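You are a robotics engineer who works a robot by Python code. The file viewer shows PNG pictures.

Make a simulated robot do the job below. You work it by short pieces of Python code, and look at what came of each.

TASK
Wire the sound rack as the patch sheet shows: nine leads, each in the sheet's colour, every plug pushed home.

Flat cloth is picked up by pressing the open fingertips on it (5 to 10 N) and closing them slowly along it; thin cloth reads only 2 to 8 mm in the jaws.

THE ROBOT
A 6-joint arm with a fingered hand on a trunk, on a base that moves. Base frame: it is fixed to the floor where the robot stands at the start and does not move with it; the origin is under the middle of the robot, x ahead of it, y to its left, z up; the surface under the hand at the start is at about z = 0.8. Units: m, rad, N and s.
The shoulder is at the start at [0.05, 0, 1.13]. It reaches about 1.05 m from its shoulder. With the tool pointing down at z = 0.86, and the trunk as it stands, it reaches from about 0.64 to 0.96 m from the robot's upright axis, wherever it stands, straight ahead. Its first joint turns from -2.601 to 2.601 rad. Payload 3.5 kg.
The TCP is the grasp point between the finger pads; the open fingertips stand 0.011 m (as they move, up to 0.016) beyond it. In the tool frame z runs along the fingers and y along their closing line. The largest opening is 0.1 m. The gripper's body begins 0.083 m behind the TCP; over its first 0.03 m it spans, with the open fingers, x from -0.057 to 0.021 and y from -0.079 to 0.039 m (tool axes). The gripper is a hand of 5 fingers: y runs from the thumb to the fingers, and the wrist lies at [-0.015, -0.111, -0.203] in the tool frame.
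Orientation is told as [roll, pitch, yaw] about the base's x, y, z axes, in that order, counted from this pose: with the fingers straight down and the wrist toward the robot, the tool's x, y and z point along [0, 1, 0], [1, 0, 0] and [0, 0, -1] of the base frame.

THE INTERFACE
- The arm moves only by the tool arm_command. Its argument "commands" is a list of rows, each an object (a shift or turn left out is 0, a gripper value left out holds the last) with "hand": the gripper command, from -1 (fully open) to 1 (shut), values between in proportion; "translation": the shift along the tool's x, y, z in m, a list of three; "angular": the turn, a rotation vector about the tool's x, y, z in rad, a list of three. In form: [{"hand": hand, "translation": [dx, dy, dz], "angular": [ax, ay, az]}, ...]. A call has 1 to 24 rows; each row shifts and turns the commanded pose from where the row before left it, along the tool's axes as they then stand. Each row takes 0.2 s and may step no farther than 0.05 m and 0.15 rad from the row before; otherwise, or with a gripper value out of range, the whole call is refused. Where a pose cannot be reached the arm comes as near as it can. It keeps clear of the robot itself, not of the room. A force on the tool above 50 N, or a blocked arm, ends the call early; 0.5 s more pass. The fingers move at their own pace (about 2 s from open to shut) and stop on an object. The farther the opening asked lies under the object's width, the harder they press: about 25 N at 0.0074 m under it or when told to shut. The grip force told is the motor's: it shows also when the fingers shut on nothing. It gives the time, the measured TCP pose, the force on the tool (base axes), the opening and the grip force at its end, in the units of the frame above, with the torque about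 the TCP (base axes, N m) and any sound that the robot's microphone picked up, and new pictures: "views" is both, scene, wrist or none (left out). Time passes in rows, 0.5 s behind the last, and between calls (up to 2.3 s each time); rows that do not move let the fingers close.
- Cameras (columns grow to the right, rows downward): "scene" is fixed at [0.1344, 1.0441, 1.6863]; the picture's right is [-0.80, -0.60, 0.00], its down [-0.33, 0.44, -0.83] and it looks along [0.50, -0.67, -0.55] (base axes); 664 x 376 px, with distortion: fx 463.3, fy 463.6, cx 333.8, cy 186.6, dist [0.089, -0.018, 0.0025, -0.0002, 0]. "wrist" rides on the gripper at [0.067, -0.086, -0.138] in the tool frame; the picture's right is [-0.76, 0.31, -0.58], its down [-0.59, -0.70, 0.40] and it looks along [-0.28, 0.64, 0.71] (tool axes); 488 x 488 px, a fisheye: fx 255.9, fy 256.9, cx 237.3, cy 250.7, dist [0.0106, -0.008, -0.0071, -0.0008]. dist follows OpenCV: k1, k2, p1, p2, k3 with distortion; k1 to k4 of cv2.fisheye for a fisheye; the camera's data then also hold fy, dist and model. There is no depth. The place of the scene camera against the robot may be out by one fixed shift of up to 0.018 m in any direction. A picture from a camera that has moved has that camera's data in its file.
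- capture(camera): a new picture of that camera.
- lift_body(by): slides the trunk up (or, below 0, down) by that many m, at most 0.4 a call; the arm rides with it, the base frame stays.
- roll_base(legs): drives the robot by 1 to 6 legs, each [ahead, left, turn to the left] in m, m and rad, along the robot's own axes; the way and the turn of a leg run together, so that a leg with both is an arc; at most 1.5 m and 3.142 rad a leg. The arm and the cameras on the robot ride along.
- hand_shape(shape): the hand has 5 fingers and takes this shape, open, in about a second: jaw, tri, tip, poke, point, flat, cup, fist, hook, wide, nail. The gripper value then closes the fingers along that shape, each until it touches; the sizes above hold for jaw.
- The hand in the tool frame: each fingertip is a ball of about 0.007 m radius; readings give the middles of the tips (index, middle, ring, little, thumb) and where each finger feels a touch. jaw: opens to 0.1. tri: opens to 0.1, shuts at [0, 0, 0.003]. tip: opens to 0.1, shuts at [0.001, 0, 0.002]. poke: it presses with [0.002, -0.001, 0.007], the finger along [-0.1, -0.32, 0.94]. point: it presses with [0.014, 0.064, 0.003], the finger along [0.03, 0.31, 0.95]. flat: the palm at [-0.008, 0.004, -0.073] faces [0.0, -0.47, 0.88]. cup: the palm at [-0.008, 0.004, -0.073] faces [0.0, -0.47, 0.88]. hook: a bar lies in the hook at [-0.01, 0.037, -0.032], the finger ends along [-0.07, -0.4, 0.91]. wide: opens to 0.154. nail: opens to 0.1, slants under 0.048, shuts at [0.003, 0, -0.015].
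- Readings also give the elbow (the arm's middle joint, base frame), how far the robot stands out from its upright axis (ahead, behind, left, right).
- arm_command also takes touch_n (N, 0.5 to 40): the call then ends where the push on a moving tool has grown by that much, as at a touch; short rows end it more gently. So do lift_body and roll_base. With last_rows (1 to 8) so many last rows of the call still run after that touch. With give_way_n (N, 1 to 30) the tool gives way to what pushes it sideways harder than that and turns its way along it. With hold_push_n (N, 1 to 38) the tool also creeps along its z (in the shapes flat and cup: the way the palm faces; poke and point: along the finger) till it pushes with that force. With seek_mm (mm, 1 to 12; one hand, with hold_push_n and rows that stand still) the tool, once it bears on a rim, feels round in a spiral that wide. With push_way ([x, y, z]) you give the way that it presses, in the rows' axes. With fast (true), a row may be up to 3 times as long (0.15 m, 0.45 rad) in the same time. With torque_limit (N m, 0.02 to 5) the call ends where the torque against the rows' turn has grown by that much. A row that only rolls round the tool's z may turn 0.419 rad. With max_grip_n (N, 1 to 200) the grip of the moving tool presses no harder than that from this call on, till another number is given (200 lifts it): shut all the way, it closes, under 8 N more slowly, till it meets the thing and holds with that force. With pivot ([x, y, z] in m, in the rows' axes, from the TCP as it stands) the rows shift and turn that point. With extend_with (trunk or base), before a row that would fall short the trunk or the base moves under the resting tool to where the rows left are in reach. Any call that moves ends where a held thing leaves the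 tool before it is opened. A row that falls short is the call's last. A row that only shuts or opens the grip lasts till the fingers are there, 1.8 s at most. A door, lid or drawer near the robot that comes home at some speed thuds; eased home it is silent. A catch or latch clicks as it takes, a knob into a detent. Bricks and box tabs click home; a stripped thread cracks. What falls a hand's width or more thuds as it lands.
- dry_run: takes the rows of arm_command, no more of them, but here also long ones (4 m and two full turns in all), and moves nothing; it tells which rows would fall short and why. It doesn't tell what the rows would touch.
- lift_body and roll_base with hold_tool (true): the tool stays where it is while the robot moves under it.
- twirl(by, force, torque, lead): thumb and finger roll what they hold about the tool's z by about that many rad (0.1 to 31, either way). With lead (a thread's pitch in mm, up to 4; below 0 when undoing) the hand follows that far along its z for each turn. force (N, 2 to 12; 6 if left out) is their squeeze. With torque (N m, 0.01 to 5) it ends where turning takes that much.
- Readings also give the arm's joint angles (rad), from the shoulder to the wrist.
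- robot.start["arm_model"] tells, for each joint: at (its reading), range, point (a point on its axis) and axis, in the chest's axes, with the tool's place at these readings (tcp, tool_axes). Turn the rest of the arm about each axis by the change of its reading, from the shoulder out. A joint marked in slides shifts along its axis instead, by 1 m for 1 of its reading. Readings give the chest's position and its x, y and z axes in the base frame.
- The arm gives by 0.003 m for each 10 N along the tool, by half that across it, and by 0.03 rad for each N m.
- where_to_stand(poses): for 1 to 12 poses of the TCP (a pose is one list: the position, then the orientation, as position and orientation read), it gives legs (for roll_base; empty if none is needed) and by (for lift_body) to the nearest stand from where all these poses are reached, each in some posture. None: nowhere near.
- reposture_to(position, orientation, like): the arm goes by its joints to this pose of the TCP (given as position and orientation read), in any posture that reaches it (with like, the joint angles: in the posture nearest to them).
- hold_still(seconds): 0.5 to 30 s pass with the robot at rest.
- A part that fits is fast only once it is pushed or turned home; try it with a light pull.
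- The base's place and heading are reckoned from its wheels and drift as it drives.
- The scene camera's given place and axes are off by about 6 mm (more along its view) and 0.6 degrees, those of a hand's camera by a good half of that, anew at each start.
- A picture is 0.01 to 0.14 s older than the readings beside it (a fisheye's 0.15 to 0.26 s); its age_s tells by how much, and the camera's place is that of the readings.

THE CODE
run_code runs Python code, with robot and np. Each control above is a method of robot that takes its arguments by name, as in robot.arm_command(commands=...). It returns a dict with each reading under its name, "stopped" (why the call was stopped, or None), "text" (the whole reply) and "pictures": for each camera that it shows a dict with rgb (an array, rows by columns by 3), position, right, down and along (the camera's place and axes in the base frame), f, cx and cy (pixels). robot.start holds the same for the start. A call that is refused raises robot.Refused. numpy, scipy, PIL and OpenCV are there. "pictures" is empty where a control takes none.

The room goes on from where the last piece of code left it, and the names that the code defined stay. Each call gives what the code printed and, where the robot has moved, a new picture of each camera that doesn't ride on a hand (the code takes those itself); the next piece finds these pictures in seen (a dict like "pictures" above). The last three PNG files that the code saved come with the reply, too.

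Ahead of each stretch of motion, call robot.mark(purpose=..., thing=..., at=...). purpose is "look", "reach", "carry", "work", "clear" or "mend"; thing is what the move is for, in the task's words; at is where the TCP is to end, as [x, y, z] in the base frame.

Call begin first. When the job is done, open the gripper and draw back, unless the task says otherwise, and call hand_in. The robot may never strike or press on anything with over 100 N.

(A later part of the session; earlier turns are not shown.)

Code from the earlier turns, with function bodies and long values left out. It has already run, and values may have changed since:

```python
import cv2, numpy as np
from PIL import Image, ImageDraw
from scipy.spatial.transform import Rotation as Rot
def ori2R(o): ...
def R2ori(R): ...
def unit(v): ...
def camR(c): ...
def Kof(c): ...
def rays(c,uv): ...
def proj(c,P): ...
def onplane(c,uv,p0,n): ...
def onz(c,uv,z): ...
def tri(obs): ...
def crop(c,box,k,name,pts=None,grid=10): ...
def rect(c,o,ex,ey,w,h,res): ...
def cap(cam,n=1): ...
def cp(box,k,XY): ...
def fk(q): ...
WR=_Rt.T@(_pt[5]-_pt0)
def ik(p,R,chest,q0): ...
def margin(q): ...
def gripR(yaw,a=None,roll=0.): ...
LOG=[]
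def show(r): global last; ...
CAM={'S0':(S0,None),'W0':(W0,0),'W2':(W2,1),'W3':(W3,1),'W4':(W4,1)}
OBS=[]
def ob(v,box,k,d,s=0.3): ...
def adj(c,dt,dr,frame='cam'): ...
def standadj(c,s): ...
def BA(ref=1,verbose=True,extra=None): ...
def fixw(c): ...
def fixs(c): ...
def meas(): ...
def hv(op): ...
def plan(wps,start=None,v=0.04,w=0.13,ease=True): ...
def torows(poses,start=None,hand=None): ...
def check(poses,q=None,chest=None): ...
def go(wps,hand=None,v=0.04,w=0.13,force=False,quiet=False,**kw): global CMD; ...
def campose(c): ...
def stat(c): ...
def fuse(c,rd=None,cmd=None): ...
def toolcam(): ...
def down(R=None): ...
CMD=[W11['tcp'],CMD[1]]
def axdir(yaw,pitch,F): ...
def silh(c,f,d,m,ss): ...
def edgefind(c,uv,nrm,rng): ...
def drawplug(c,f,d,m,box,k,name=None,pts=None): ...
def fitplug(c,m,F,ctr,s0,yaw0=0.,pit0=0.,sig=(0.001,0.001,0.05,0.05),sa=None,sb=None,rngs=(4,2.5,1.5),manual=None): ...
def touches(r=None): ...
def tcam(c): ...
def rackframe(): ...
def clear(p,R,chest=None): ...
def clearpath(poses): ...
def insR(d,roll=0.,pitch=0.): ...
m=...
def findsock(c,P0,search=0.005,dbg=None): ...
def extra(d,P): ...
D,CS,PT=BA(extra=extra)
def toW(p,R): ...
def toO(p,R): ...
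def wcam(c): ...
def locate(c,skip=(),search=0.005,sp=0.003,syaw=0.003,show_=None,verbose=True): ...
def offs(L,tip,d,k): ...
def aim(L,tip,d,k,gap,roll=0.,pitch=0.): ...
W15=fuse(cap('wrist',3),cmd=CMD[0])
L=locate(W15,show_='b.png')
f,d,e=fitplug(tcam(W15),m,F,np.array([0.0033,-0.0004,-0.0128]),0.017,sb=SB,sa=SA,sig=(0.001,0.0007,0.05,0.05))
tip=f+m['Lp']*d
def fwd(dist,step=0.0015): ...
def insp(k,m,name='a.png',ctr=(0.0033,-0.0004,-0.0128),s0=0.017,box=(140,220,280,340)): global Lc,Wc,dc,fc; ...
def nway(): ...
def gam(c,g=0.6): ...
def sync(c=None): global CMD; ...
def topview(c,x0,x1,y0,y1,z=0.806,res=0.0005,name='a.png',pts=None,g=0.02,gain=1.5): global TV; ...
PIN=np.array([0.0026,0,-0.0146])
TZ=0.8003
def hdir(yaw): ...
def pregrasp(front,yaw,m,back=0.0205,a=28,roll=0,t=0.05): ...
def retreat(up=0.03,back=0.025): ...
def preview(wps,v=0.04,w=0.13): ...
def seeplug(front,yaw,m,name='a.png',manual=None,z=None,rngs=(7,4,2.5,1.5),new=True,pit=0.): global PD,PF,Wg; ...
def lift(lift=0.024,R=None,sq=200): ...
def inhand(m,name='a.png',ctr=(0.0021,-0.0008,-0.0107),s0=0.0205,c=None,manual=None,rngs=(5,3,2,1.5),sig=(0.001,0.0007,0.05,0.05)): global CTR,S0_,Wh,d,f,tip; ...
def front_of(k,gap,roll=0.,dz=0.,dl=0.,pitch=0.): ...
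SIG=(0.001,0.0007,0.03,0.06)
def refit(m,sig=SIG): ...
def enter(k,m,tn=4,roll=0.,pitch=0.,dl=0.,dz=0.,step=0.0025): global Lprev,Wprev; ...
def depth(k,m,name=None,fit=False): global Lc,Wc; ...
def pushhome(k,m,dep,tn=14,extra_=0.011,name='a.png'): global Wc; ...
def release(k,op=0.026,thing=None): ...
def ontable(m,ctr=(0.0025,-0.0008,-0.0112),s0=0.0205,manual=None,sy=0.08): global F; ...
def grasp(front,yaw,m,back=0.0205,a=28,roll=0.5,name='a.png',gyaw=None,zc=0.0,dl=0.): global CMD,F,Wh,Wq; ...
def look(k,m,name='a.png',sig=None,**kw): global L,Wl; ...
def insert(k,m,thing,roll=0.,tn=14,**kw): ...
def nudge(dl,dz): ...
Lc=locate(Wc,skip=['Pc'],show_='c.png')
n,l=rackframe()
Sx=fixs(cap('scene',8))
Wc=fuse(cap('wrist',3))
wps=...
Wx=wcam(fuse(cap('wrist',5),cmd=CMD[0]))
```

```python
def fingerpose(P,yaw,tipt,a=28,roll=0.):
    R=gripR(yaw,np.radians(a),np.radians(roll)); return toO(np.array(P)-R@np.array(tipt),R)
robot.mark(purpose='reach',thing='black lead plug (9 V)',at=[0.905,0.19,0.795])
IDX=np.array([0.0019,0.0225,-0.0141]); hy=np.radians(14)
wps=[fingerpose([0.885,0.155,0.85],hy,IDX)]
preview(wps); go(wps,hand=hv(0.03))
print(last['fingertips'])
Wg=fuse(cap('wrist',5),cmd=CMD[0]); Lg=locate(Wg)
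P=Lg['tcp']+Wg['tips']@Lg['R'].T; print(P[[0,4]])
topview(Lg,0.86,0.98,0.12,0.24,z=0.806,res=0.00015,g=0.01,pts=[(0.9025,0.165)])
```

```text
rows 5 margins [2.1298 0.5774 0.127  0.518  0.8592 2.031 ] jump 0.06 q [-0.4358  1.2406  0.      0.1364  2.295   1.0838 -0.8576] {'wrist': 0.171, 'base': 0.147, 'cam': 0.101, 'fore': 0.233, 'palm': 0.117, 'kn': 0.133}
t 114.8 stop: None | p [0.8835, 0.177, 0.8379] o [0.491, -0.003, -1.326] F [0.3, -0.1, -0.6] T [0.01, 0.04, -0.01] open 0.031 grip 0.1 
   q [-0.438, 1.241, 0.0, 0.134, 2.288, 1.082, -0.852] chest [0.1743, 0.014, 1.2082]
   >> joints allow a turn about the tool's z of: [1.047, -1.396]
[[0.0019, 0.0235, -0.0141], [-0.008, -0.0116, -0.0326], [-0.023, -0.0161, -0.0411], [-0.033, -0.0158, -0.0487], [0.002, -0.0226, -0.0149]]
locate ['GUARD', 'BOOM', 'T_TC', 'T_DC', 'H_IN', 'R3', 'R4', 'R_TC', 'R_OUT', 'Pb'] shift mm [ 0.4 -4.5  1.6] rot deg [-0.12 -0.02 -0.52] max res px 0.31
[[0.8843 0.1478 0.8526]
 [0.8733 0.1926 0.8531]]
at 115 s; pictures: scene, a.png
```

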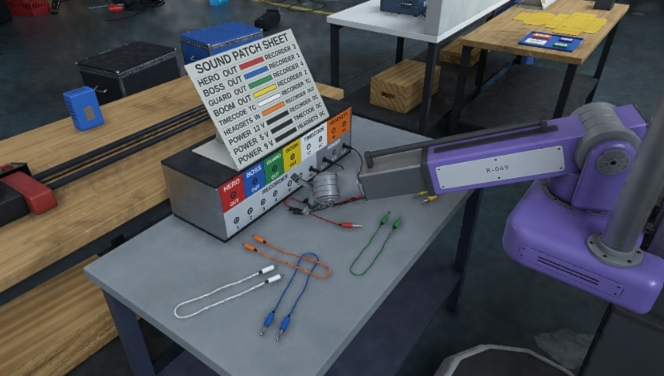

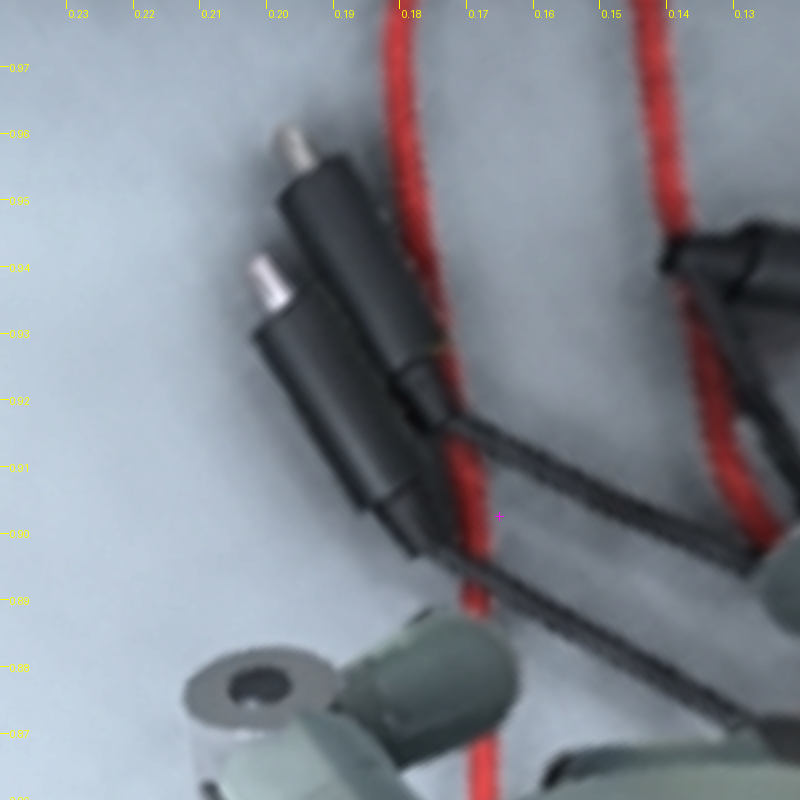

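```python
def addview(nm,c,Lx,stand=1,s=0.25):
    CAM[nm]=(c,stand)
    for k,uv in Lx['obs']: OBS.append((nm,k,uv,s))
addview('G1',Wg,Lg); addview('G2',Wl,L); addview('G3',W15,locate(W15,verbose=False))
D,CS,PT=BA(extra=extra); print(D['vw'].reshape(-1,6)*1000)
Lg=locate(Wg)
c=wcam(Wg); topview(c,0.86,0.98,0.12,0.24,z=0.806,res=0.00015,g=0.01,pts=[(0.9025,0.165)])
```

```text
he [ 0.0019 -0.0007 -0.0007  0.0008  0.002   0.0013] +- [0.0005 0.0006 0.0011 0.0011 0.0013 0.0014]
sc [ 0.0018 -0.012  -0.013   0.0064  0.0037  0.0101] +- [0.0046 0.0035 0.0041 0.002  0.0034 0.0027]
rack [1.0058 0.0323 0.9392 0.8515] +- [0.0005 0.0018 0.0011 0.0011]
tz [0.8001] +- [0.0007]
st [-0.0036  0.001  -0.0001] +- [0.001  0.0009 0.0014]
sy [ 0.3667  0.2823  0.1971  0.1123  0.0316 -0.0321 -0.108  -0.1719  0.3687  0.3139  0.2593  0.2043  0.1345  0.0796  0.0248 -0.0501 -0.11   -0.1699]
S0 27 0.15 0.67; W0 26 0.15 0.7; W2 18 0.15 0.48; W3 17 0.23 0.59; W4 9 0.6 1.31; W9 1 0.25 0.25; W14 8 0.07 0.14; W10 1 0.12 0.15; G1 10 0.1 0.27; G2 4 0.03 0.05; G3 4 0.11 0.27; 
[[-0.0127  0.004   0.2958  0.1288 -0.0986  0.0105]
 [-1.8945 -0.2776  0.8569 -0.9233  0.4508  1.6286]
 [ 0.2071 -0.0176 -0.2509 -0.0005 -0.3954  0.1703]
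 [ 0.1619 -0.584  -0.3753 -0.858  -0.209  -0.1466]
 [-0.1722  0.2347  0.098   0.1084  0.0971 -0.031 ]
 [ 0.6624  1.2835 -0.2454  0.326   0.2119  0.4104]
 [-0.0478  0.4769  0.1088  0.1403  0.0388 -0.0642]
 [-0.0624 -2.9143  1.7938 -0.538  -0.3182 -5.9774]
 [ 0.1035  0.0604 -0.052   0.046  -0.128   0.0475]
 [-0.0815  0.0606 -1.2282  0.6812  0.0737 -0.3991]]
locate ['GUARD', 'BOOM', 'T_TC', 'T_DC', 'H_IN', 'R3', 'R4', 'R_TC', 'R_OUT', 'Pb'] shift mm [ 0.1 -2.8  1.7] rot deg [-0.05 -0.04 -0.38] max res px 0.11
at 115 s; pictures: a.png
```

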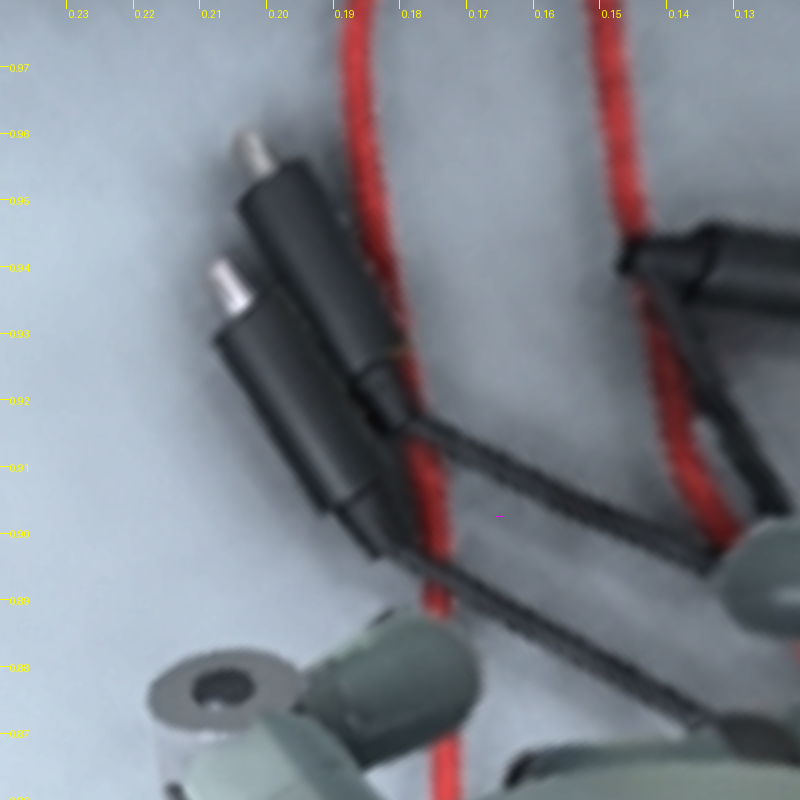

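```python
for l_ in LOG[3::4]+LOG[-2:]: print(l_['time'],l_['position'],l_['robot x, y, heading'],l_['chest position'],l_['chest axes'][0])
c1=cap('wrist',3); print(campose(c1)[0],Wg['tcp'],CMD[0],last['position']); 
q=np.array(last['joint angles']); print(fk(q)[0]@np.array(last['chest axes'])+last['chest position'])
L1=locate(fuse(c1))
Sx=fixs(cap('scene',4)); p,R=Lg['tcp'],Lg['R']; w=p+R@WR
crop(gam(Sx,0.8),(280,160,350,225),14,'a.png',pts=proj(Sx,[w,p+R@np.array([0.070,-0.094,-0.146])]+[PT[k] for k in ('R4','R_TC','BOOM')]))
```

```text
10.1 [0.7776, -0.3613, 0.9058] [0.1717, 0.0105, 0.0] [0.1741, 0.0121, 1.2087] [1.0, -0.0019, -0.0009]
16.5 [0.7763, -0.3645, 0.8256] [0.1717, 0.0105, 0.0] [0.1742, 0.0121, 1.2087] [1.0, -0.0018, -0.001]
21.8 [0.7763, -0.3718, 0.8015] [0.1717, 0.0105, 0.0] [0.1742, 0.012, 1.2087] [1.0, -0.0018, -0.001]
28.6 [0.7745, -0.37, 0.8314] [0.1717, 0.0105, 0.0] [0.1742, 0.0121, 1.2087] [1.0, -0.0018, -0.001]
39.1 [0.9908, -0.051, 0.8404] [0.1718, 0.0105, 0.0] [0.174, 0.0135, 1.2082] [1.0, -0.0018, -0.0005]
43.0 [0.9986, -0.0512, 0.8417] [0.1717, 0.0105, 0.0] [0.1723, 0.013, 1.2083] [1.0, -0.0018, 0.0009]
54.0 [0.7479, -0.2784, 0.7936] [0.1717, 0.0105, 0.0] [0.1741, 0.0133, 1.2078] [1.0, -0.0019, -0.0008]
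63.2 [0.9808, 0.023, 0.8394] [0.1718, 0.0106, 0.0] [0.1748, 0.0122, 1.2085] [1.0, -0.0018, -0.001]
71.5 [0.8393, 0.1166, 0.8392] [0.1717, 0.0105, 0.0] [0.1748, 0.0124, 1.2084] [1.0, -0.0018, -0.001]
80.2 [0.8252, 0.0896, 0.7989] [0.1717, 0.0105, 0.0] [0.1746, 0.0141, 1.2083] [1.0, -0.0018, -0.0009]
86.5 [0.8284, 0.0904, 0.8166] [0.1717, 0.0105, 0.0] [0.1746, 0.0141, 1.2083] [1.0, -0.0018, -0.001]
97.3 [0.9917, -0.1729, 0.8418] [0.172, 0.0105, 0.0] [0.1733, 0.0125, 1.2083] [1.0, -0.0016, -0.0003]
114.8 [0.8835, 0.177, 0.8379] [0.1717, 0.0105, 0.0] [0.1743, 0.014, 1.2082] [1.0, -0.0019, -0.0007]
113.3 [0.9081, 0.0373, 0.8947] [0.1717, 0.0105, 0.0] [0.1744, 0.0136, 1.2082] [1.0, -0.0019, -0.0008]
114.8 [0.8835, 0.177, 0.8379] [0.1717, 0.0105, 0.0] [0.1743, 0.014, 1.2082] [1.0, -0.0019, -0.0007]
[0.884  0.1753 0.8375] [0.884  0.1768 0.8374] [0.8844 0.178  0.8367] [0.8835, 0.177, 0.8379]
[0.8831 0.1768 0.8384]
locate ['GUARD', 'BOOM', 'T_TC', 'T_DC', 'H_IN', 'R3', 'R4', 'R_TC', 'R_OUT', 'Pb'] shift mm [ 0.2 -2.2  1.3] rot deg [-0.04 -0.04 -0.37] max res px 0.09
at 115 s; pictures: a.png
```

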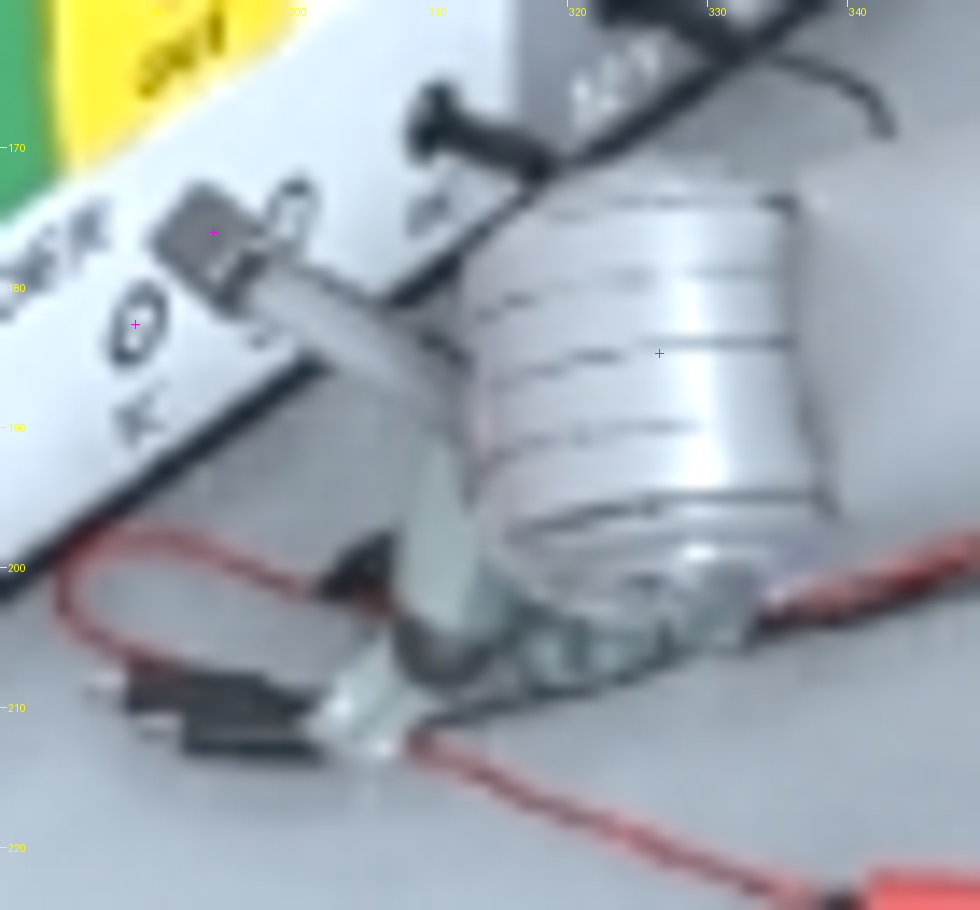

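```python
uv=proj(c,[TV(442,500)]); P0=onz(Lg,uv,0.806)[0]; idx=Lg['tcp']+Lg['R']@Wg['tips'][0]; print(P0,idx)
def at(P): return (CMD[0]+(np.array(P)-idx),CMD[1])
z1=TZ+0.0137; z2=TZ+0.0108
wps=[at([P0[0]-0.002,P0[1],TZ+0.028]),at([P0[0],P0[1],z1])]
sw=[at([P0[0]+0.0005,P0[1]+0.009,z1]),at([P0[0]+0.002,P0[1]+0.016,z2]),at([P0[0]+0.005,P0[1]+0.027,z2])]
go(wps,v=0.005,touch_n=3)
if not last['stopped']:
    Wa=fuse(cap('wrist',2))
    go(sw,v=0.004,touch_n=4)
    Wg=fuse(cap('wrist',4),cmd=CMD[0])
    Image.fromarray(np.hstack([crop(gam(x),(165,235,285,365),6,None) for x in (Wa,Wg)])).save('a.png')
else: crop(gam(cap('wrist',2)),(165,235,285,365),6,'a.png')
```

```text
[0.9051 0.1696 0.806 ] [0.8843 0.1497 0.8525]
t 117.9 stop: None | p [0.9044, 0.1993, 0.7981] o [0.491, -0.002, -1.326] F [0.2, 0.4, -0.5] T [-0.05, -0.02, -0.01] open 0.0298 grip 0.0 
   q [-0.457, 1.199, 0.0, 0.175, 2.274, 1.066, -0.805] chest [0.1742, 0.014, 1.2082]
   >> joints allow a turn about the tool's z of: [1.047, -1.396]
t 120.3 stop: None | p [0.9101, 0.2265, 0.7955] o [0.491, -0.002, -1.326] F [1.0, -0.4, 2.0] T [-0.04, -0.01, 0.03] open 0.0298 grip 0.1 
   q [-0.492, 1.206, 0.0, 0.19, 2.278, 1.096, -0.785] chest [0.1743, 0.0141, 1.2082]
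   >> touch: [[-0.0032, 0.0203, -0.0055], -, -, -, -]
   >> joints allow a turn about the tool's z of: [1.047, -1.396]
at 121 s; pictures: scene, a.png
```

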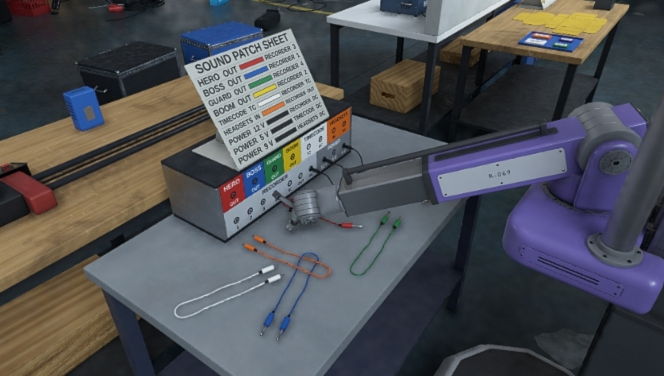

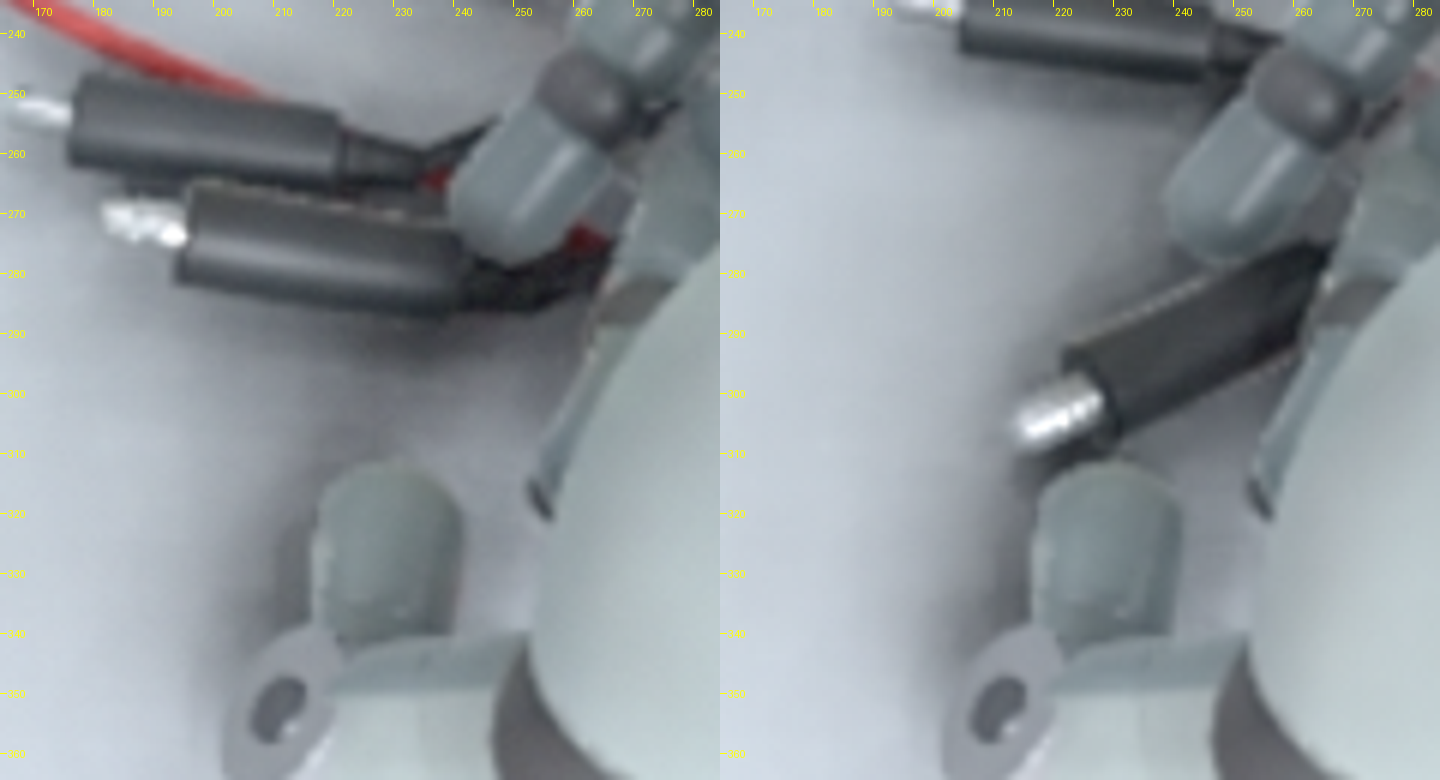

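```python
c=wcam(Wg); Q=onz(c,[(226,300),(264,281.5)],0.806); yaw=np.arctan2(*(Q[0]-Q[1])[1::-1])
fr,yaw=seeplug(Q[0],yaw,m,new=False,rngs=(3,2,1.5))
G=fr-0.0205*hdir(yaw); lf=hdir(yaw+np.pi/2)
topview(c,0.84,0.98,0.13,0.27,z=0.806,res=0.0002,g=0.01,name='b.png',pts=[G,G+0.018*lf,G-0.018*lf,G+0.043*lf,G-0.035*lf])
for gy in (yaw,yaw-0.15): 
    pp=pregrasp(fr,gy,m,t=0); preview([pp])
```

```text
fit: front 15.3 mm ahead, off left/up 0.4 -0.1 mm, yaw 0.3 pitch -0.0 deg, rms 0.51 px
front [0.9095 0.2337 0.8061] yaw 64.8 box 181 255
rows 8 margins [2.0889 0.4969 0.1245 0.028  0.9668 0.9863] jump 0.29 q [-0.2825  1.1602  0.      0.1245  2.8344  0.3966 -2.0156] {'wrist': 0.183, 'base': 0.154, 'cam': 0.116, 'fore': 0.234, 'palm': 0.096, 'kn': 0.076}
rows 7 margins [2.0884 0.4966 0.1241 0.3004 0.965  1.3717] jump 0.20 q [-0.3276  1.1598  0.      0.1241  2.562   0.4744 -1.6303] {'wrist': 0.184, 'base': 0.154, 'cam': 0.116, 'fore': 0.235, 'palm': 0.104, 'kn': 0.087}
at 121 s; pictures: a.png, b.png
```

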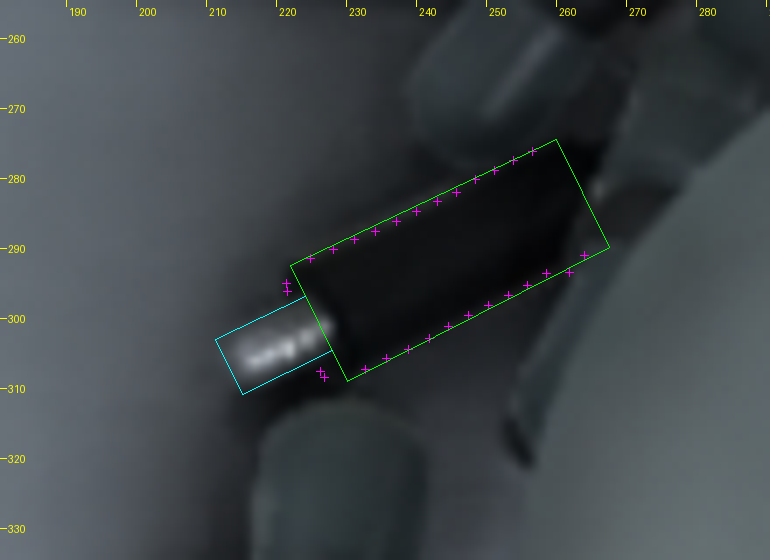

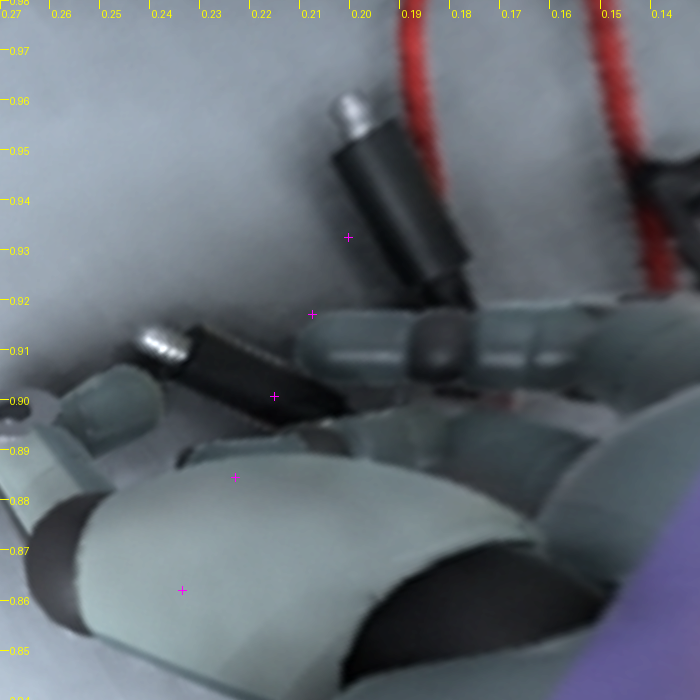

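```python
gy=np.radians(60); R=gripR(gy,np.radians(28),np.radians(0.5)); p=np.r_[G[:2],TZ+0.009]-R@PIN
go([(p+[0,0,0.006],R)],v=0.01,w=0.13,hand=hv(0.028))
show(robot.arm_command(commands=[{'hand':hv(0.023)}]))
if grasp(fr,yaw,m,gyaw=gy):
    ontable(m,sy=0.1)
    robot.mark(purpose='carry',thing='black lead plug to POWER 9 V',at=[0.975,-0.11,0.84])
    if lift(R=gripR(np.radians(56),np.radians(28),0.01)): inhand(m,sig=SIG)
```

```text
t 122.5 stop: None | p [0.903, 0.22, 0.8008] o [0.483, 0.005, -0.526] F [0.1, -0.1, 0.2] T [0.04, 0.01, -0.02] open 0.0286 grip 0.1 
   q [-0.312, 1.175, 0.0, 0.122, 2.681, 0.454, -1.799] chest [0.1743, 0.0138, 1.2082]
   >> joints allow a turn about the tool's z of: [1.047, -0.175]
t 123.5 stop: None | p [0.903, 0.2201, 0.8007] o [0.483, 0.007, -0.527] F [-0.8, -0.7, 0.2] T [-0.01, -0.01, -0.01] open 0.0227 grip 0.0 
   q [-0.312, 1.173, 0.0, 0.122, 2.681, 0.454, -1.796] chest [0.1743, 0.0138, 1.2082]
   >> mean force: [0.11, -0.15, 0.08]
   >> joints allow a turn about the tool's z of: [1.047, -0.175]
t 124.2 stop: None | p [0.9033, 0.2219, 0.7975] o [0.485, 0.005, -0.527] F [0.4, 0.4, -0.7] T [-0.03, 0.03, 0.01] open 0.0231 grip 0.0 
   q [-0.314, 1.168, 0.0, 0.124, 2.674, 0.449, -1.787] chest [0.1743, 0.0139, 1.2082]
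   >> joints allow a turn about the tool's z of: [1.047, -0.175]
t 126.5 stop: None | p [0.9028, 0.2207, 0.7951] o [0.483, 0.004, -0.525] F [0.0, -0.1, 2.4] T [-0.02, 0.06, 0.06] open 0.0057 grip 4.8 
   q [-0.314, 1.164, 0.0, 0.126, 2.67, 0.445, -1.787] chest [0.1741, 0.0138, 1.2083]
   >> mean force: [0.08, 0.17, 1.93]
   >> touch: [[0.0025, 0.0051, -0.0136], -, -, -, [0.0058, -0.0067, -0.0103]]
   >> joints allow a turn about the tool's z of: [1.047, -0.175]
pinch height [0.8113 0.8107]
fit: front 21.4 mm ahead, off left/up 1.3 -0.2 mm, yaw 0.4 pitch -0.0 deg, rms 0.22 px
t 127.9 stop: None | p [0.9028, 0.2213, 0.8183] o [0.488, 0.014, -0.594] F [0.0, -0.1, 0.0] T [-0.01, -0.04, 0.01] open 0.0043 grip 3.2 
   q [-0.328, 1.201, 0.0, 0.117, 2.625, 0.513, -1.688] chest [0.1743, 0.0139, 1.2082]
   >> touch: [[0.0034, 0.0046, -0.0135], -, -, -, [0.0037, -0.0066, -0.0102]]
   >> joints allow a turn about the tool's z of: [1.047, -0.349]
t 128.7 stop: None | p [0.9028, 0.2212, 0.8182] o [0.488, 0.014, -0.594] F [1.4, -0.5, -0.7] T [0.0, 0.0, 0.05] open 0.0036 grip 11.4 
   q [-0.328, 1.201, 0.0, 0.117, 2.623, 0.513, -1.688] chest [0.1743, 0.0138, 1.2082]
   >> mean force: [-0.07, -0.01, -0.36]
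   >> touch: [[0.0081, 0.0047, -0.0098], -, -, -, [0.0077, -0.0066, -0.0081]]
   >> joints allow a turn about the tool's z of: [1.047, -0.349]
fit: front 18.4 mm ahead, off left/up 1.1 -0.2 mm, yaw -1.4 pitch 7.0 deg, rms 0.19 px
at 129 s; pictures: scene, a.png
```

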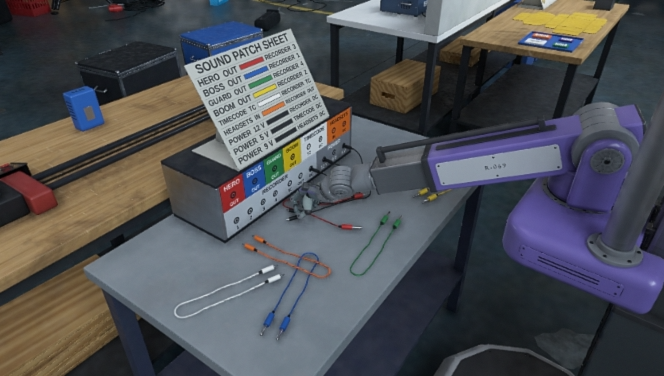

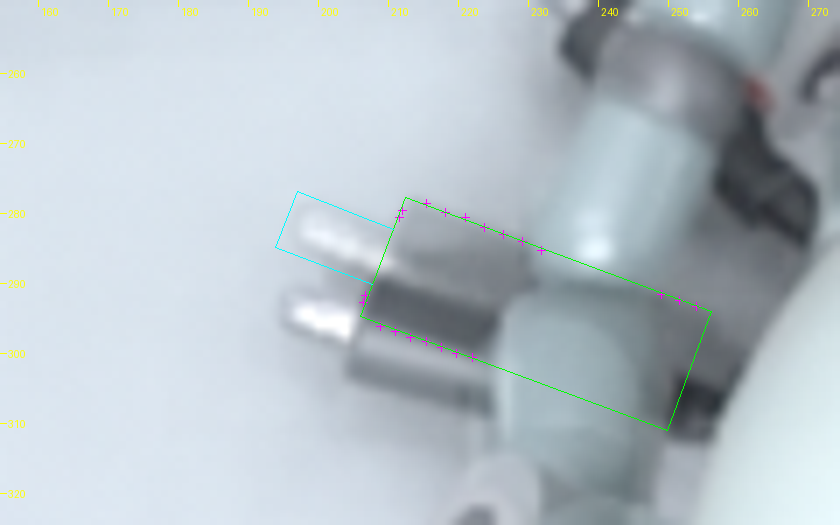

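```python
robot.mark(purpose='mend',thing='black lead plug (9 V)',at=[0.9,0.22,0.795])
go([(CMD[0]-0.022*CMD[1][:,2],CMD[1])],hand=hv(0.023),v=0.012)
Wg=fuse(cap('wrist',4),cmd=CMD[0]); c=wcam(Wg)
topview(c,0.84,0.98,0.13,0.27,z=0.806,res=0.0002,g=0.01,name='b.png')
```

```text
t 130.1 stop: None | p [0.8965, 0.2123, 0.8373] o [0.488, 0.014, -0.594] F [0.2, 0.8, 0.8] T [0.0, 0.0, 0.0] open 0.0229 grip 0.0 
   q [-0.318, 1.227, 0.0, 0.103, 2.658, 0.531, -1.731] chest [0.1743, 0.0138, 1.2082]
   >> joints allow a turn about the tool's z of: [1.047, -0.175]
at 130 s; pictures: scene, b.png
```

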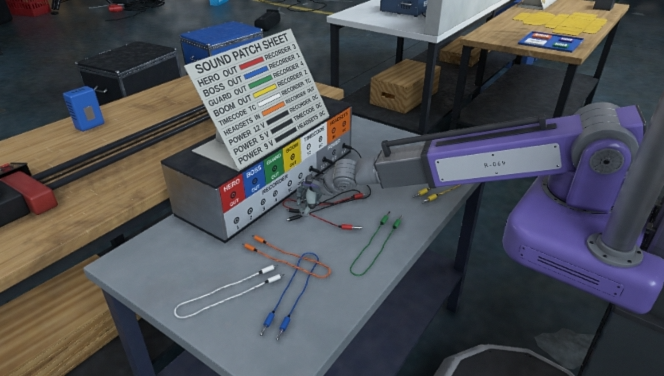

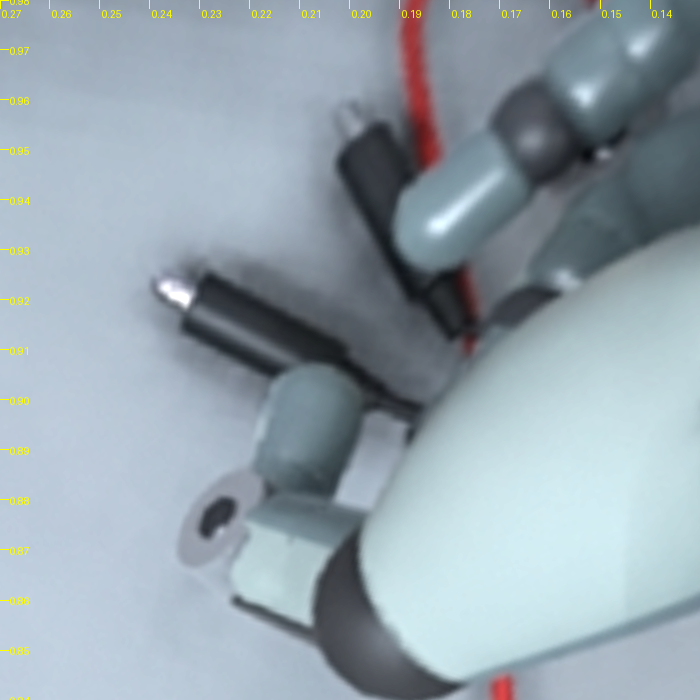

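```python
fr,yaw=seeplug(TV(197,294),np.radians(59),m,new=False,rngs=(3,2,1.5),name=None)
G=fr-0.019*hdir(yaw); lf=hdir(yaw+np.pi/2); gy=np.radians(58); R=gripR(gy,np.radians(28),np.radians(0.5))
pp=lambda dl,dz: (np.r_[(G+dl*lf)[:2],TZ+0.009+dz]-R@PIN,R)
go([pp(0.003,0.018),pp(0.004,0.006),pp(0.013,0.002),pp(0.028,0.0012)],v=0.005,touch_n=4)
Wg=fuse(cap('wrist',4),cmd=CMD[0])
fr,yaw=seeplug(fr+0.022*lf,yaw,m,new=False,rngs=(7,4,2.5,1.5))
```

```text
fit: front 14.8 mm ahead, off left/up 0.8 -0.0 mm, yaw 3.4 pitch 0.0 deg, rms 0.12 px
front [0.9197 0.2313 0.8062] yaw 62.4 box 150 259
t 133.7 stop: None | p [0.8878, 0.2315, 0.7953] o [0.49, 0.012, -0.556] F [0.0, -0.4, 0.9] T [-0.05, 0.02, 0.02] open 0.0233 grip 0.1 
   q [-0.347, 1.159, 0.0, 0.115, 2.595, 0.466, -1.665] chest [0.1742, 0.0138, 1.2082]
   >> joints allow a turn about the tool's z of: [1.047, -0.349]
fit: front 13.1 mm ahead, off left/up -2.7 -0.0 mm, yaw 15.6 pitch -0.0 deg, rms 0.21 px
front [0.8984 0.2397 0.8062] yaw 77.9 box 173 241
at 135 s; pictures: scene, a.png
```

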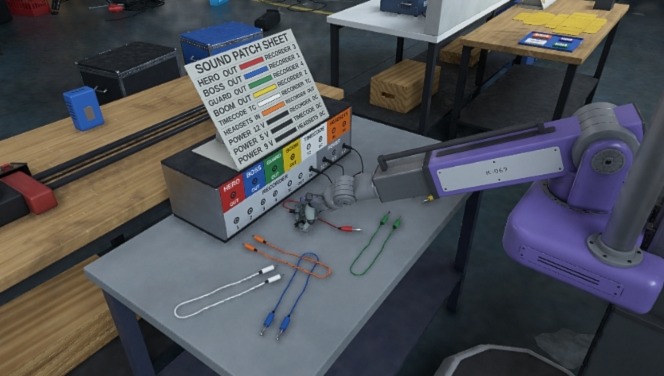

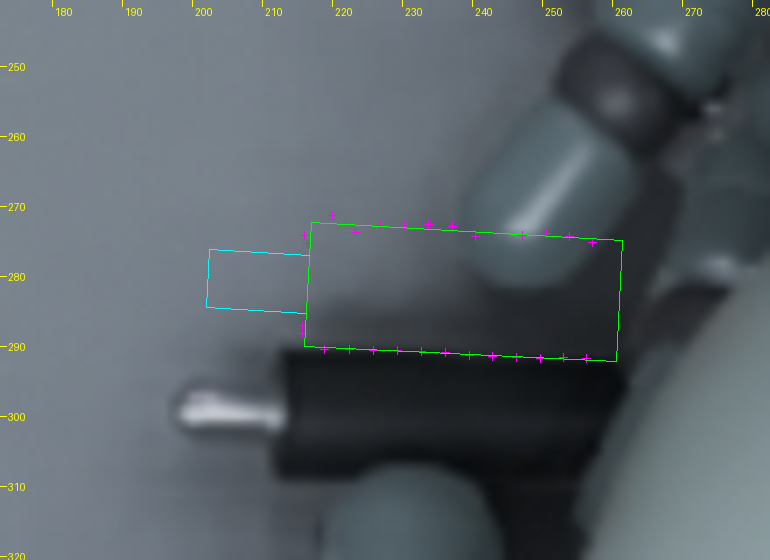

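```python
c=wcam(Wg); Q=onz(c,[(212,299.5),(257,301)],0.8062); yaw=np.arctan2(*(Q[0]-Q[1])[1::-1])
fr,yaw=seeplug(Q[0],yaw,m,new=False,rngs=(2,1.5),name=None)
for gy,a in ((66,27),(68,26),(70,26)): preview([pregrasp(fr,np.radians(gy),m,a=a,t=0)])
robot.mark(purpose='reach',thing='black lead plug (9 V)',at=[0.885,0.226,0.795])
ok=grasp(fr,yaw,m,gyaw=np.radians(67),a=26.5,roll=0)
if ok: ontable(m,sy=0.2); drawplug(gam(tcam(Wq)),f,d,m,(155,250,275,325),7,'a.png'); print(np.degrees(np.arctan2(-d[1],np.hypot(d[0],d[2]))))
```

```text
fit: front 14.9 mm ahead, off left/up -0.4 -0.1 mm, yaw 0.7 pitch 0.0 deg, rms 0.42 px
front [0.8854 0.2451 0.8061] yaw 79.3 box 169 259
rows 3 margins [2.23   0.488  0.108  0.0648 1.5578 1.0174] jump 0.16 q [-0.3131  1.1512  0.      0.108   2.7975  0.4034 -1.9846] {'wrist': 0.215, 'base': 0.178, 'cam': 0.185, 'fore': 0.269, 'palm': 0.117, 'kn': 0.097}
rows 3 margins [2.2317 0.4924 0.1095 0.0101 1.5583 0.9264] jump 0.20 q [-0.3065  1.1556  0.      0.1095  2.8523  0.4083 -2.0756] {'wrist': 0.212, 'base': 0.176, 'cam': 0.185, 'fore': 0.267, 'palm': 0.115, 'kn': 0.095}
rows 3 margins [ 2.2343  0.4929  0.1103 -0.0662  1.5633  0.8236] jump 0.26 q [-0.2961  1.1562  0.      0.1103  2.9286  0.3985 -2.1784] {'wrist': 0.21, 'base': 0.174, 'cam': 0.186, 'fore': 0.265, 'palm': 0.113, 'kn': 0.092}
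t 136.6 stop: None | p [0.8821, 0.2293, 0.7963] o [0.463, -0.003, -0.403] F [0.4, -0.1, -0.2] T [0.01, -0.01, 0.01] open 0.0233 grip 0.1 
   q [-0.311, 1.157, 0.0, 0.11, 2.822, 0.407, -2.026] chest [0.1742, 0.0138, 1.2082]
   >> joints allow a turn about the tool's z of: [1.047, 0.0]
t 139.3 stop: None | p [0.8825, 0.2293, 0.7938] o [0.465, -0.001, -0.406] F [-1.0, -0.6, 2.8] T [-0.06, 0.05, 0.0] open 0.0064 grip 5.4 
   q [-0.311, 1.155, 0.0, 0.112, 2.824, 0.405, -2.026] chest [0.174, 0.0138, 1.2082]
   >> mean force: [-0.34, -0.16, 1.9]
   >> touch: [[0.0023, 0.0066, -0.0148], -, -, -, [0.005, -0.0078, -0.011]]
   >> joints allow a turn about the tool's z of: [1.047, 0.0]
pinch height [0.8092 0.8097]
fit: front 19.6 mm ahead, off left/up -0.2 0.2 mm, yaw -5.5 pitch 0.0 deg, rms 0.18 px
7.042605261385029
at 141 s; pictures: scene, a.png
```

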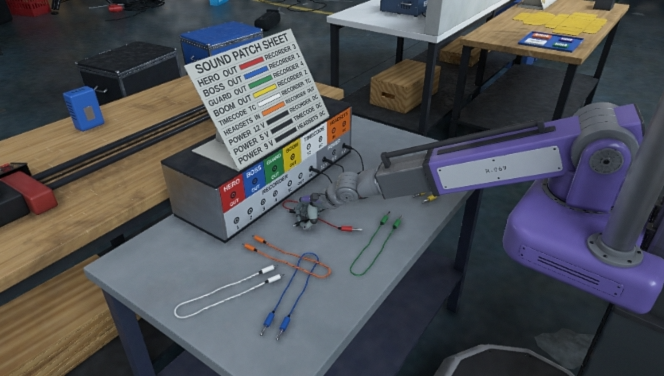

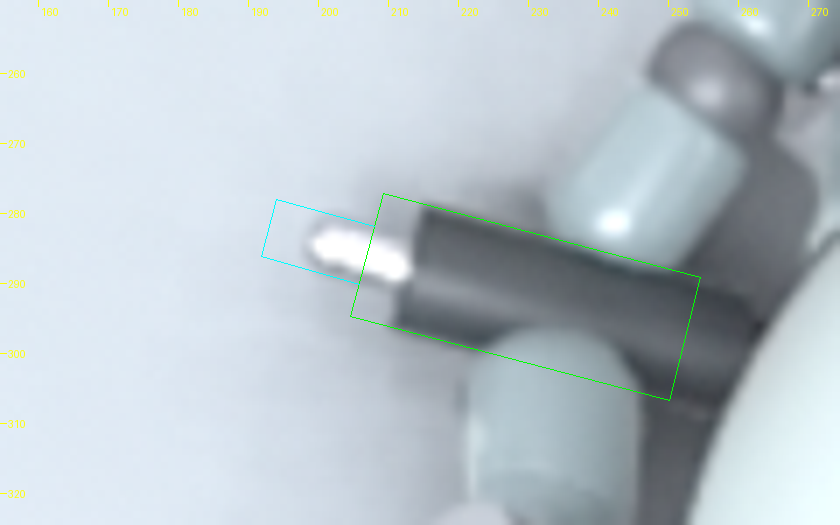

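```python
robot.mark(purpose='mend',thing='black lead plug (9 V)',at=[0.88,0.225,0.795])
pin=CMD[0]+CMD[1]@PIN; R=gripR(np.radians(44),np.radians(27),0)
go([(pin+[0,0,0.001]-R@PIN,R)],v=0.01,w=0.12)
show(robot.arm_command(commands=[{'hand':hv(0.022)}]))
Wg=fuse(cap('wrist',4),cmd=CMD[0]); crop(gam(Wg),(165,245,285,335),7,'a.png')
```

```text
t 142.5 stop: None | p [0.8836, 0.2286, 0.7946] o [0.473, 0.005, -0.798] F [-0.6, 0.1, 0.0] T [0.02, -0.01, -0.02] open 0.0056 grip 2.8 
   q [-0.414, 1.164, 0.0, 0.122, 2.361, 0.661, -1.26] chest [0.1742, 0.0139, 1.2082]
   >> touch: [[0.0027, 0.0058, -0.0147], -, -, -, [0.005, -0.0076, -0.0128]]
   >> joints allow a turn about the tool's z of: [1.047, -0.698]
t 144.2 stop: None | p [0.8836, 0.2287, 0.7951] o [0.472, 0.004, -0.798] F [-0.1, 0.4, 1.4] T [-0.03, 0.0, 0.0] open 0.0234 grip 0.0 
   q [-0.414, 1.164, 0.0, 0.122, 2.361, 0.661, -1.262] chest [0.1741, 0.014, 1.2083]
   >> mean force: [0.07, 0.04, 0.8]
   >> touch: [[-0.002, 0.0171, -0.0069], -, -, -, -]
   >> joints allow a turn about the tool's z of: [1.047, -0.698]
at 144 s; pictures: scene, a.png
```

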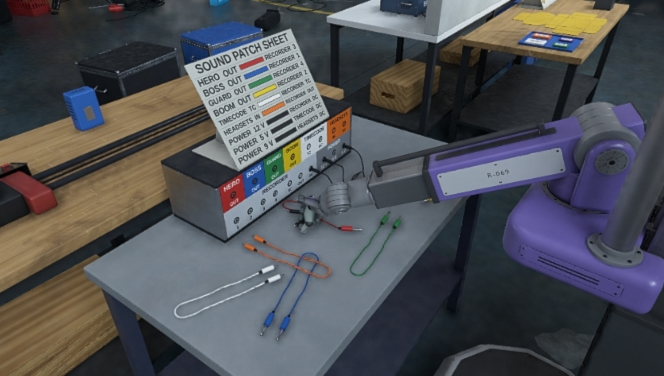

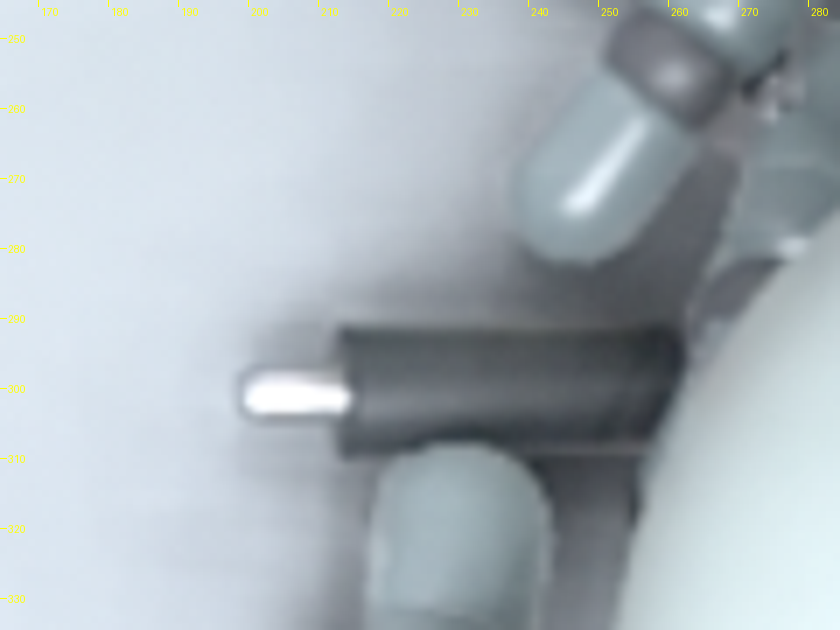

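```python
c=wcam(Wg); Q=onz(c,[(213,300.5),(258,300.3)],0.8062); yaw=np.arctan2(*(Q[0]-Q[1])[1::-1])
fr,yaw=seeplug(Q[0],yaw,m,new=False,rngs=(2,1.5),name=None)
robot.mark(purpose='reach',thing='black lead plug (9 V)',at=[0.88,0.225,0.795])
ok=grasp(fr,yaw,m,gyaw=np.radians(65.5),a=27,roll=0,dl=-0.003,back=0.021)
if ok: ontable(m,sy=0.2); drawplug(gam(tcam(Wq)),f,d,m,(155,250,275,325),7,'a.png'); print('skew',np.degrees(np.arctan2(-d[1],np.hypot(d[0],d[2]))))
```

```text
fit: front 15.0 mm ahead, off left/up -0.1 -0.0 mm, yaw -0.6 pitch 0.0 deg, rms 0.32 px
front [0.883  0.2429 0.8062] yaw 67.1 box 170 260
t 145.4 stop: None | p [0.8787, 0.2273, 0.7953] o [0.473, -0.003, -0.422] F [0.0, 0.4, 0.8] T [-0.04, 0.01, -0.05] open 0.0221 grip 0.0 
   q [-0.311, 1.152, 0.0, 0.106, 2.798, 0.4, -1.984] chest [0.1741, 0.0138, 1.2082]
   >> touch: [[-0.0018, 0.0164, -0.007], -, -, -, -]
   >> joints allow a turn about the tool's z of: [1.047, 0.0]
t 147.9 stop: None | p [0.8789, 0.2278, 0.7943] o [0.474, -0.002, -0.422] F [-1.6, -0.7, 2.9] T [0.01, 0.05, 0.01] open 0.0069 grip 5.2 
   q [-0.311, 1.15, 0.0, 0.106, 2.801, 0.398, -1.986] chest [0.1739, 0.0137, 1.2083]
   >> mean force: [-0.4, -0.1, 1.64]
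   >> touch: [[0.0027, 0.0055, -0.0145], -, -, -, [0.0041, -0.0089, -0.0107]]
   >> joints allow a turn about the tool's z of: [1.047, 0.0]
pinch height [0.8099 0.8098]
fit: front 22.4 mm ahead, off left/up -0.1 0.1 mm, yaw 6.3 pitch -0.0 deg, rms 0.28 px
skew 7.6433968317261884
at 148 s; pictures: scene, a.png
```

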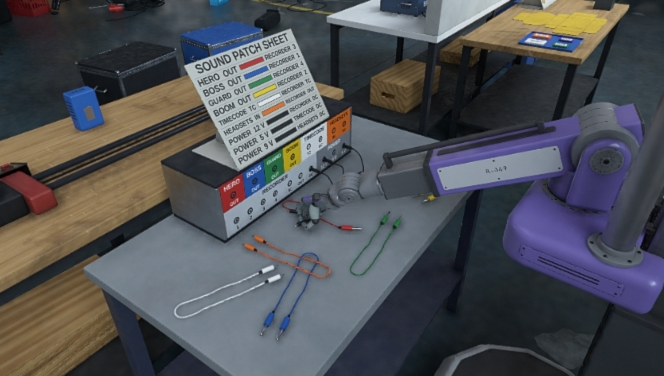

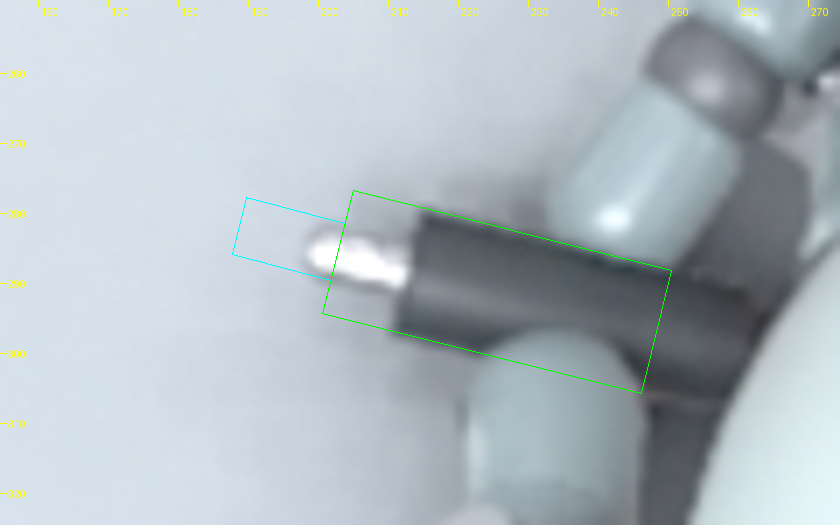

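```python
F=toW(Wq['tcp'],Wq['R'])[1].T@Rot.from_euler('z',np.radians(73)).as_matrix()
ontable(m,s0=0.016,sy=0.1)
robot.mark(purpose='carry',thing='black lead plug to POWER 9 V',at=[0.975,-0.11,0.84])
pin=CMD[0]+CMD[1]@PIN; R=gripR(np.radians(55),np.radians(27),0)
go([(CMD[0]+[0,0,0.008],CMD[1]),(pin+[0,0,0.016]-R@PIN,R)],v=0.006,w=0.08)
show(robot.arm_command(commands=[{'hand':1.0},{}],max_grip_n=15))
robot.hold_still(seconds=0.5)
inhand(m,s0=0.016,sig=SIG); print('skew',np.degrees(np.arctan2(-d[1],np.hypot(d[0],d[2]))))
```

```text
fit: front 15.7 mm ahead, off left/up -0.0 0.1 mm, yaw 1.0 pitch 0.0 deg, rms 0.16 px
t 149.3 stop: None | p [0.88, 0.2266, 0.8082] o [0.473, 0.003, -0.61] F [-0.1, -0.5, 0.1] T [-0.01, -0.04, -0.03] open 0.0065 grip 4.8 
   q [-0.36, 1.176, 0.0, 0.105, 2.534, 0.527, -1.581] chest [0.1742, 0.0139, 1.2082]
   >> touch: [[0.0025, 0.0057, -0.0139], -, -, -, [0.0047, -0.0069, -0.0131]]
   >> joints allow a turn about the tool's z of: [1.047, -0.349]
t 150.2 stop: None | p [0.88, 0.2265, 0.8081] o [0.473, 0.003, -0.61] F [-0.2, 0.1, 0.0] T [-0.01, 0.03, 0.02] open 0.0045 grip 14.8 
   q [-0.36, 1.176, 0.0, 0.105, 2.534, 0.527, -1.583] chest [0.1742, 0.0139, 1.2082]
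   >> mean force: [-0.13, 0.22, -0.23]
   >> touch: [[0.0024, 0.0053, -0.0149], -, -, -, [0.0036, -0.0064, -0.0131]]
   >> joints allow a turn about the tool's z of: [1.047, -0.349]
fit: front 16.3 mm ahead, off left/up 0.1 -0.0 mm, yaw -1.8 pitch 7.9 deg, rms 0.13 px
skew 6.358715267852378
at 151 s; pictures: scene, a.png
```

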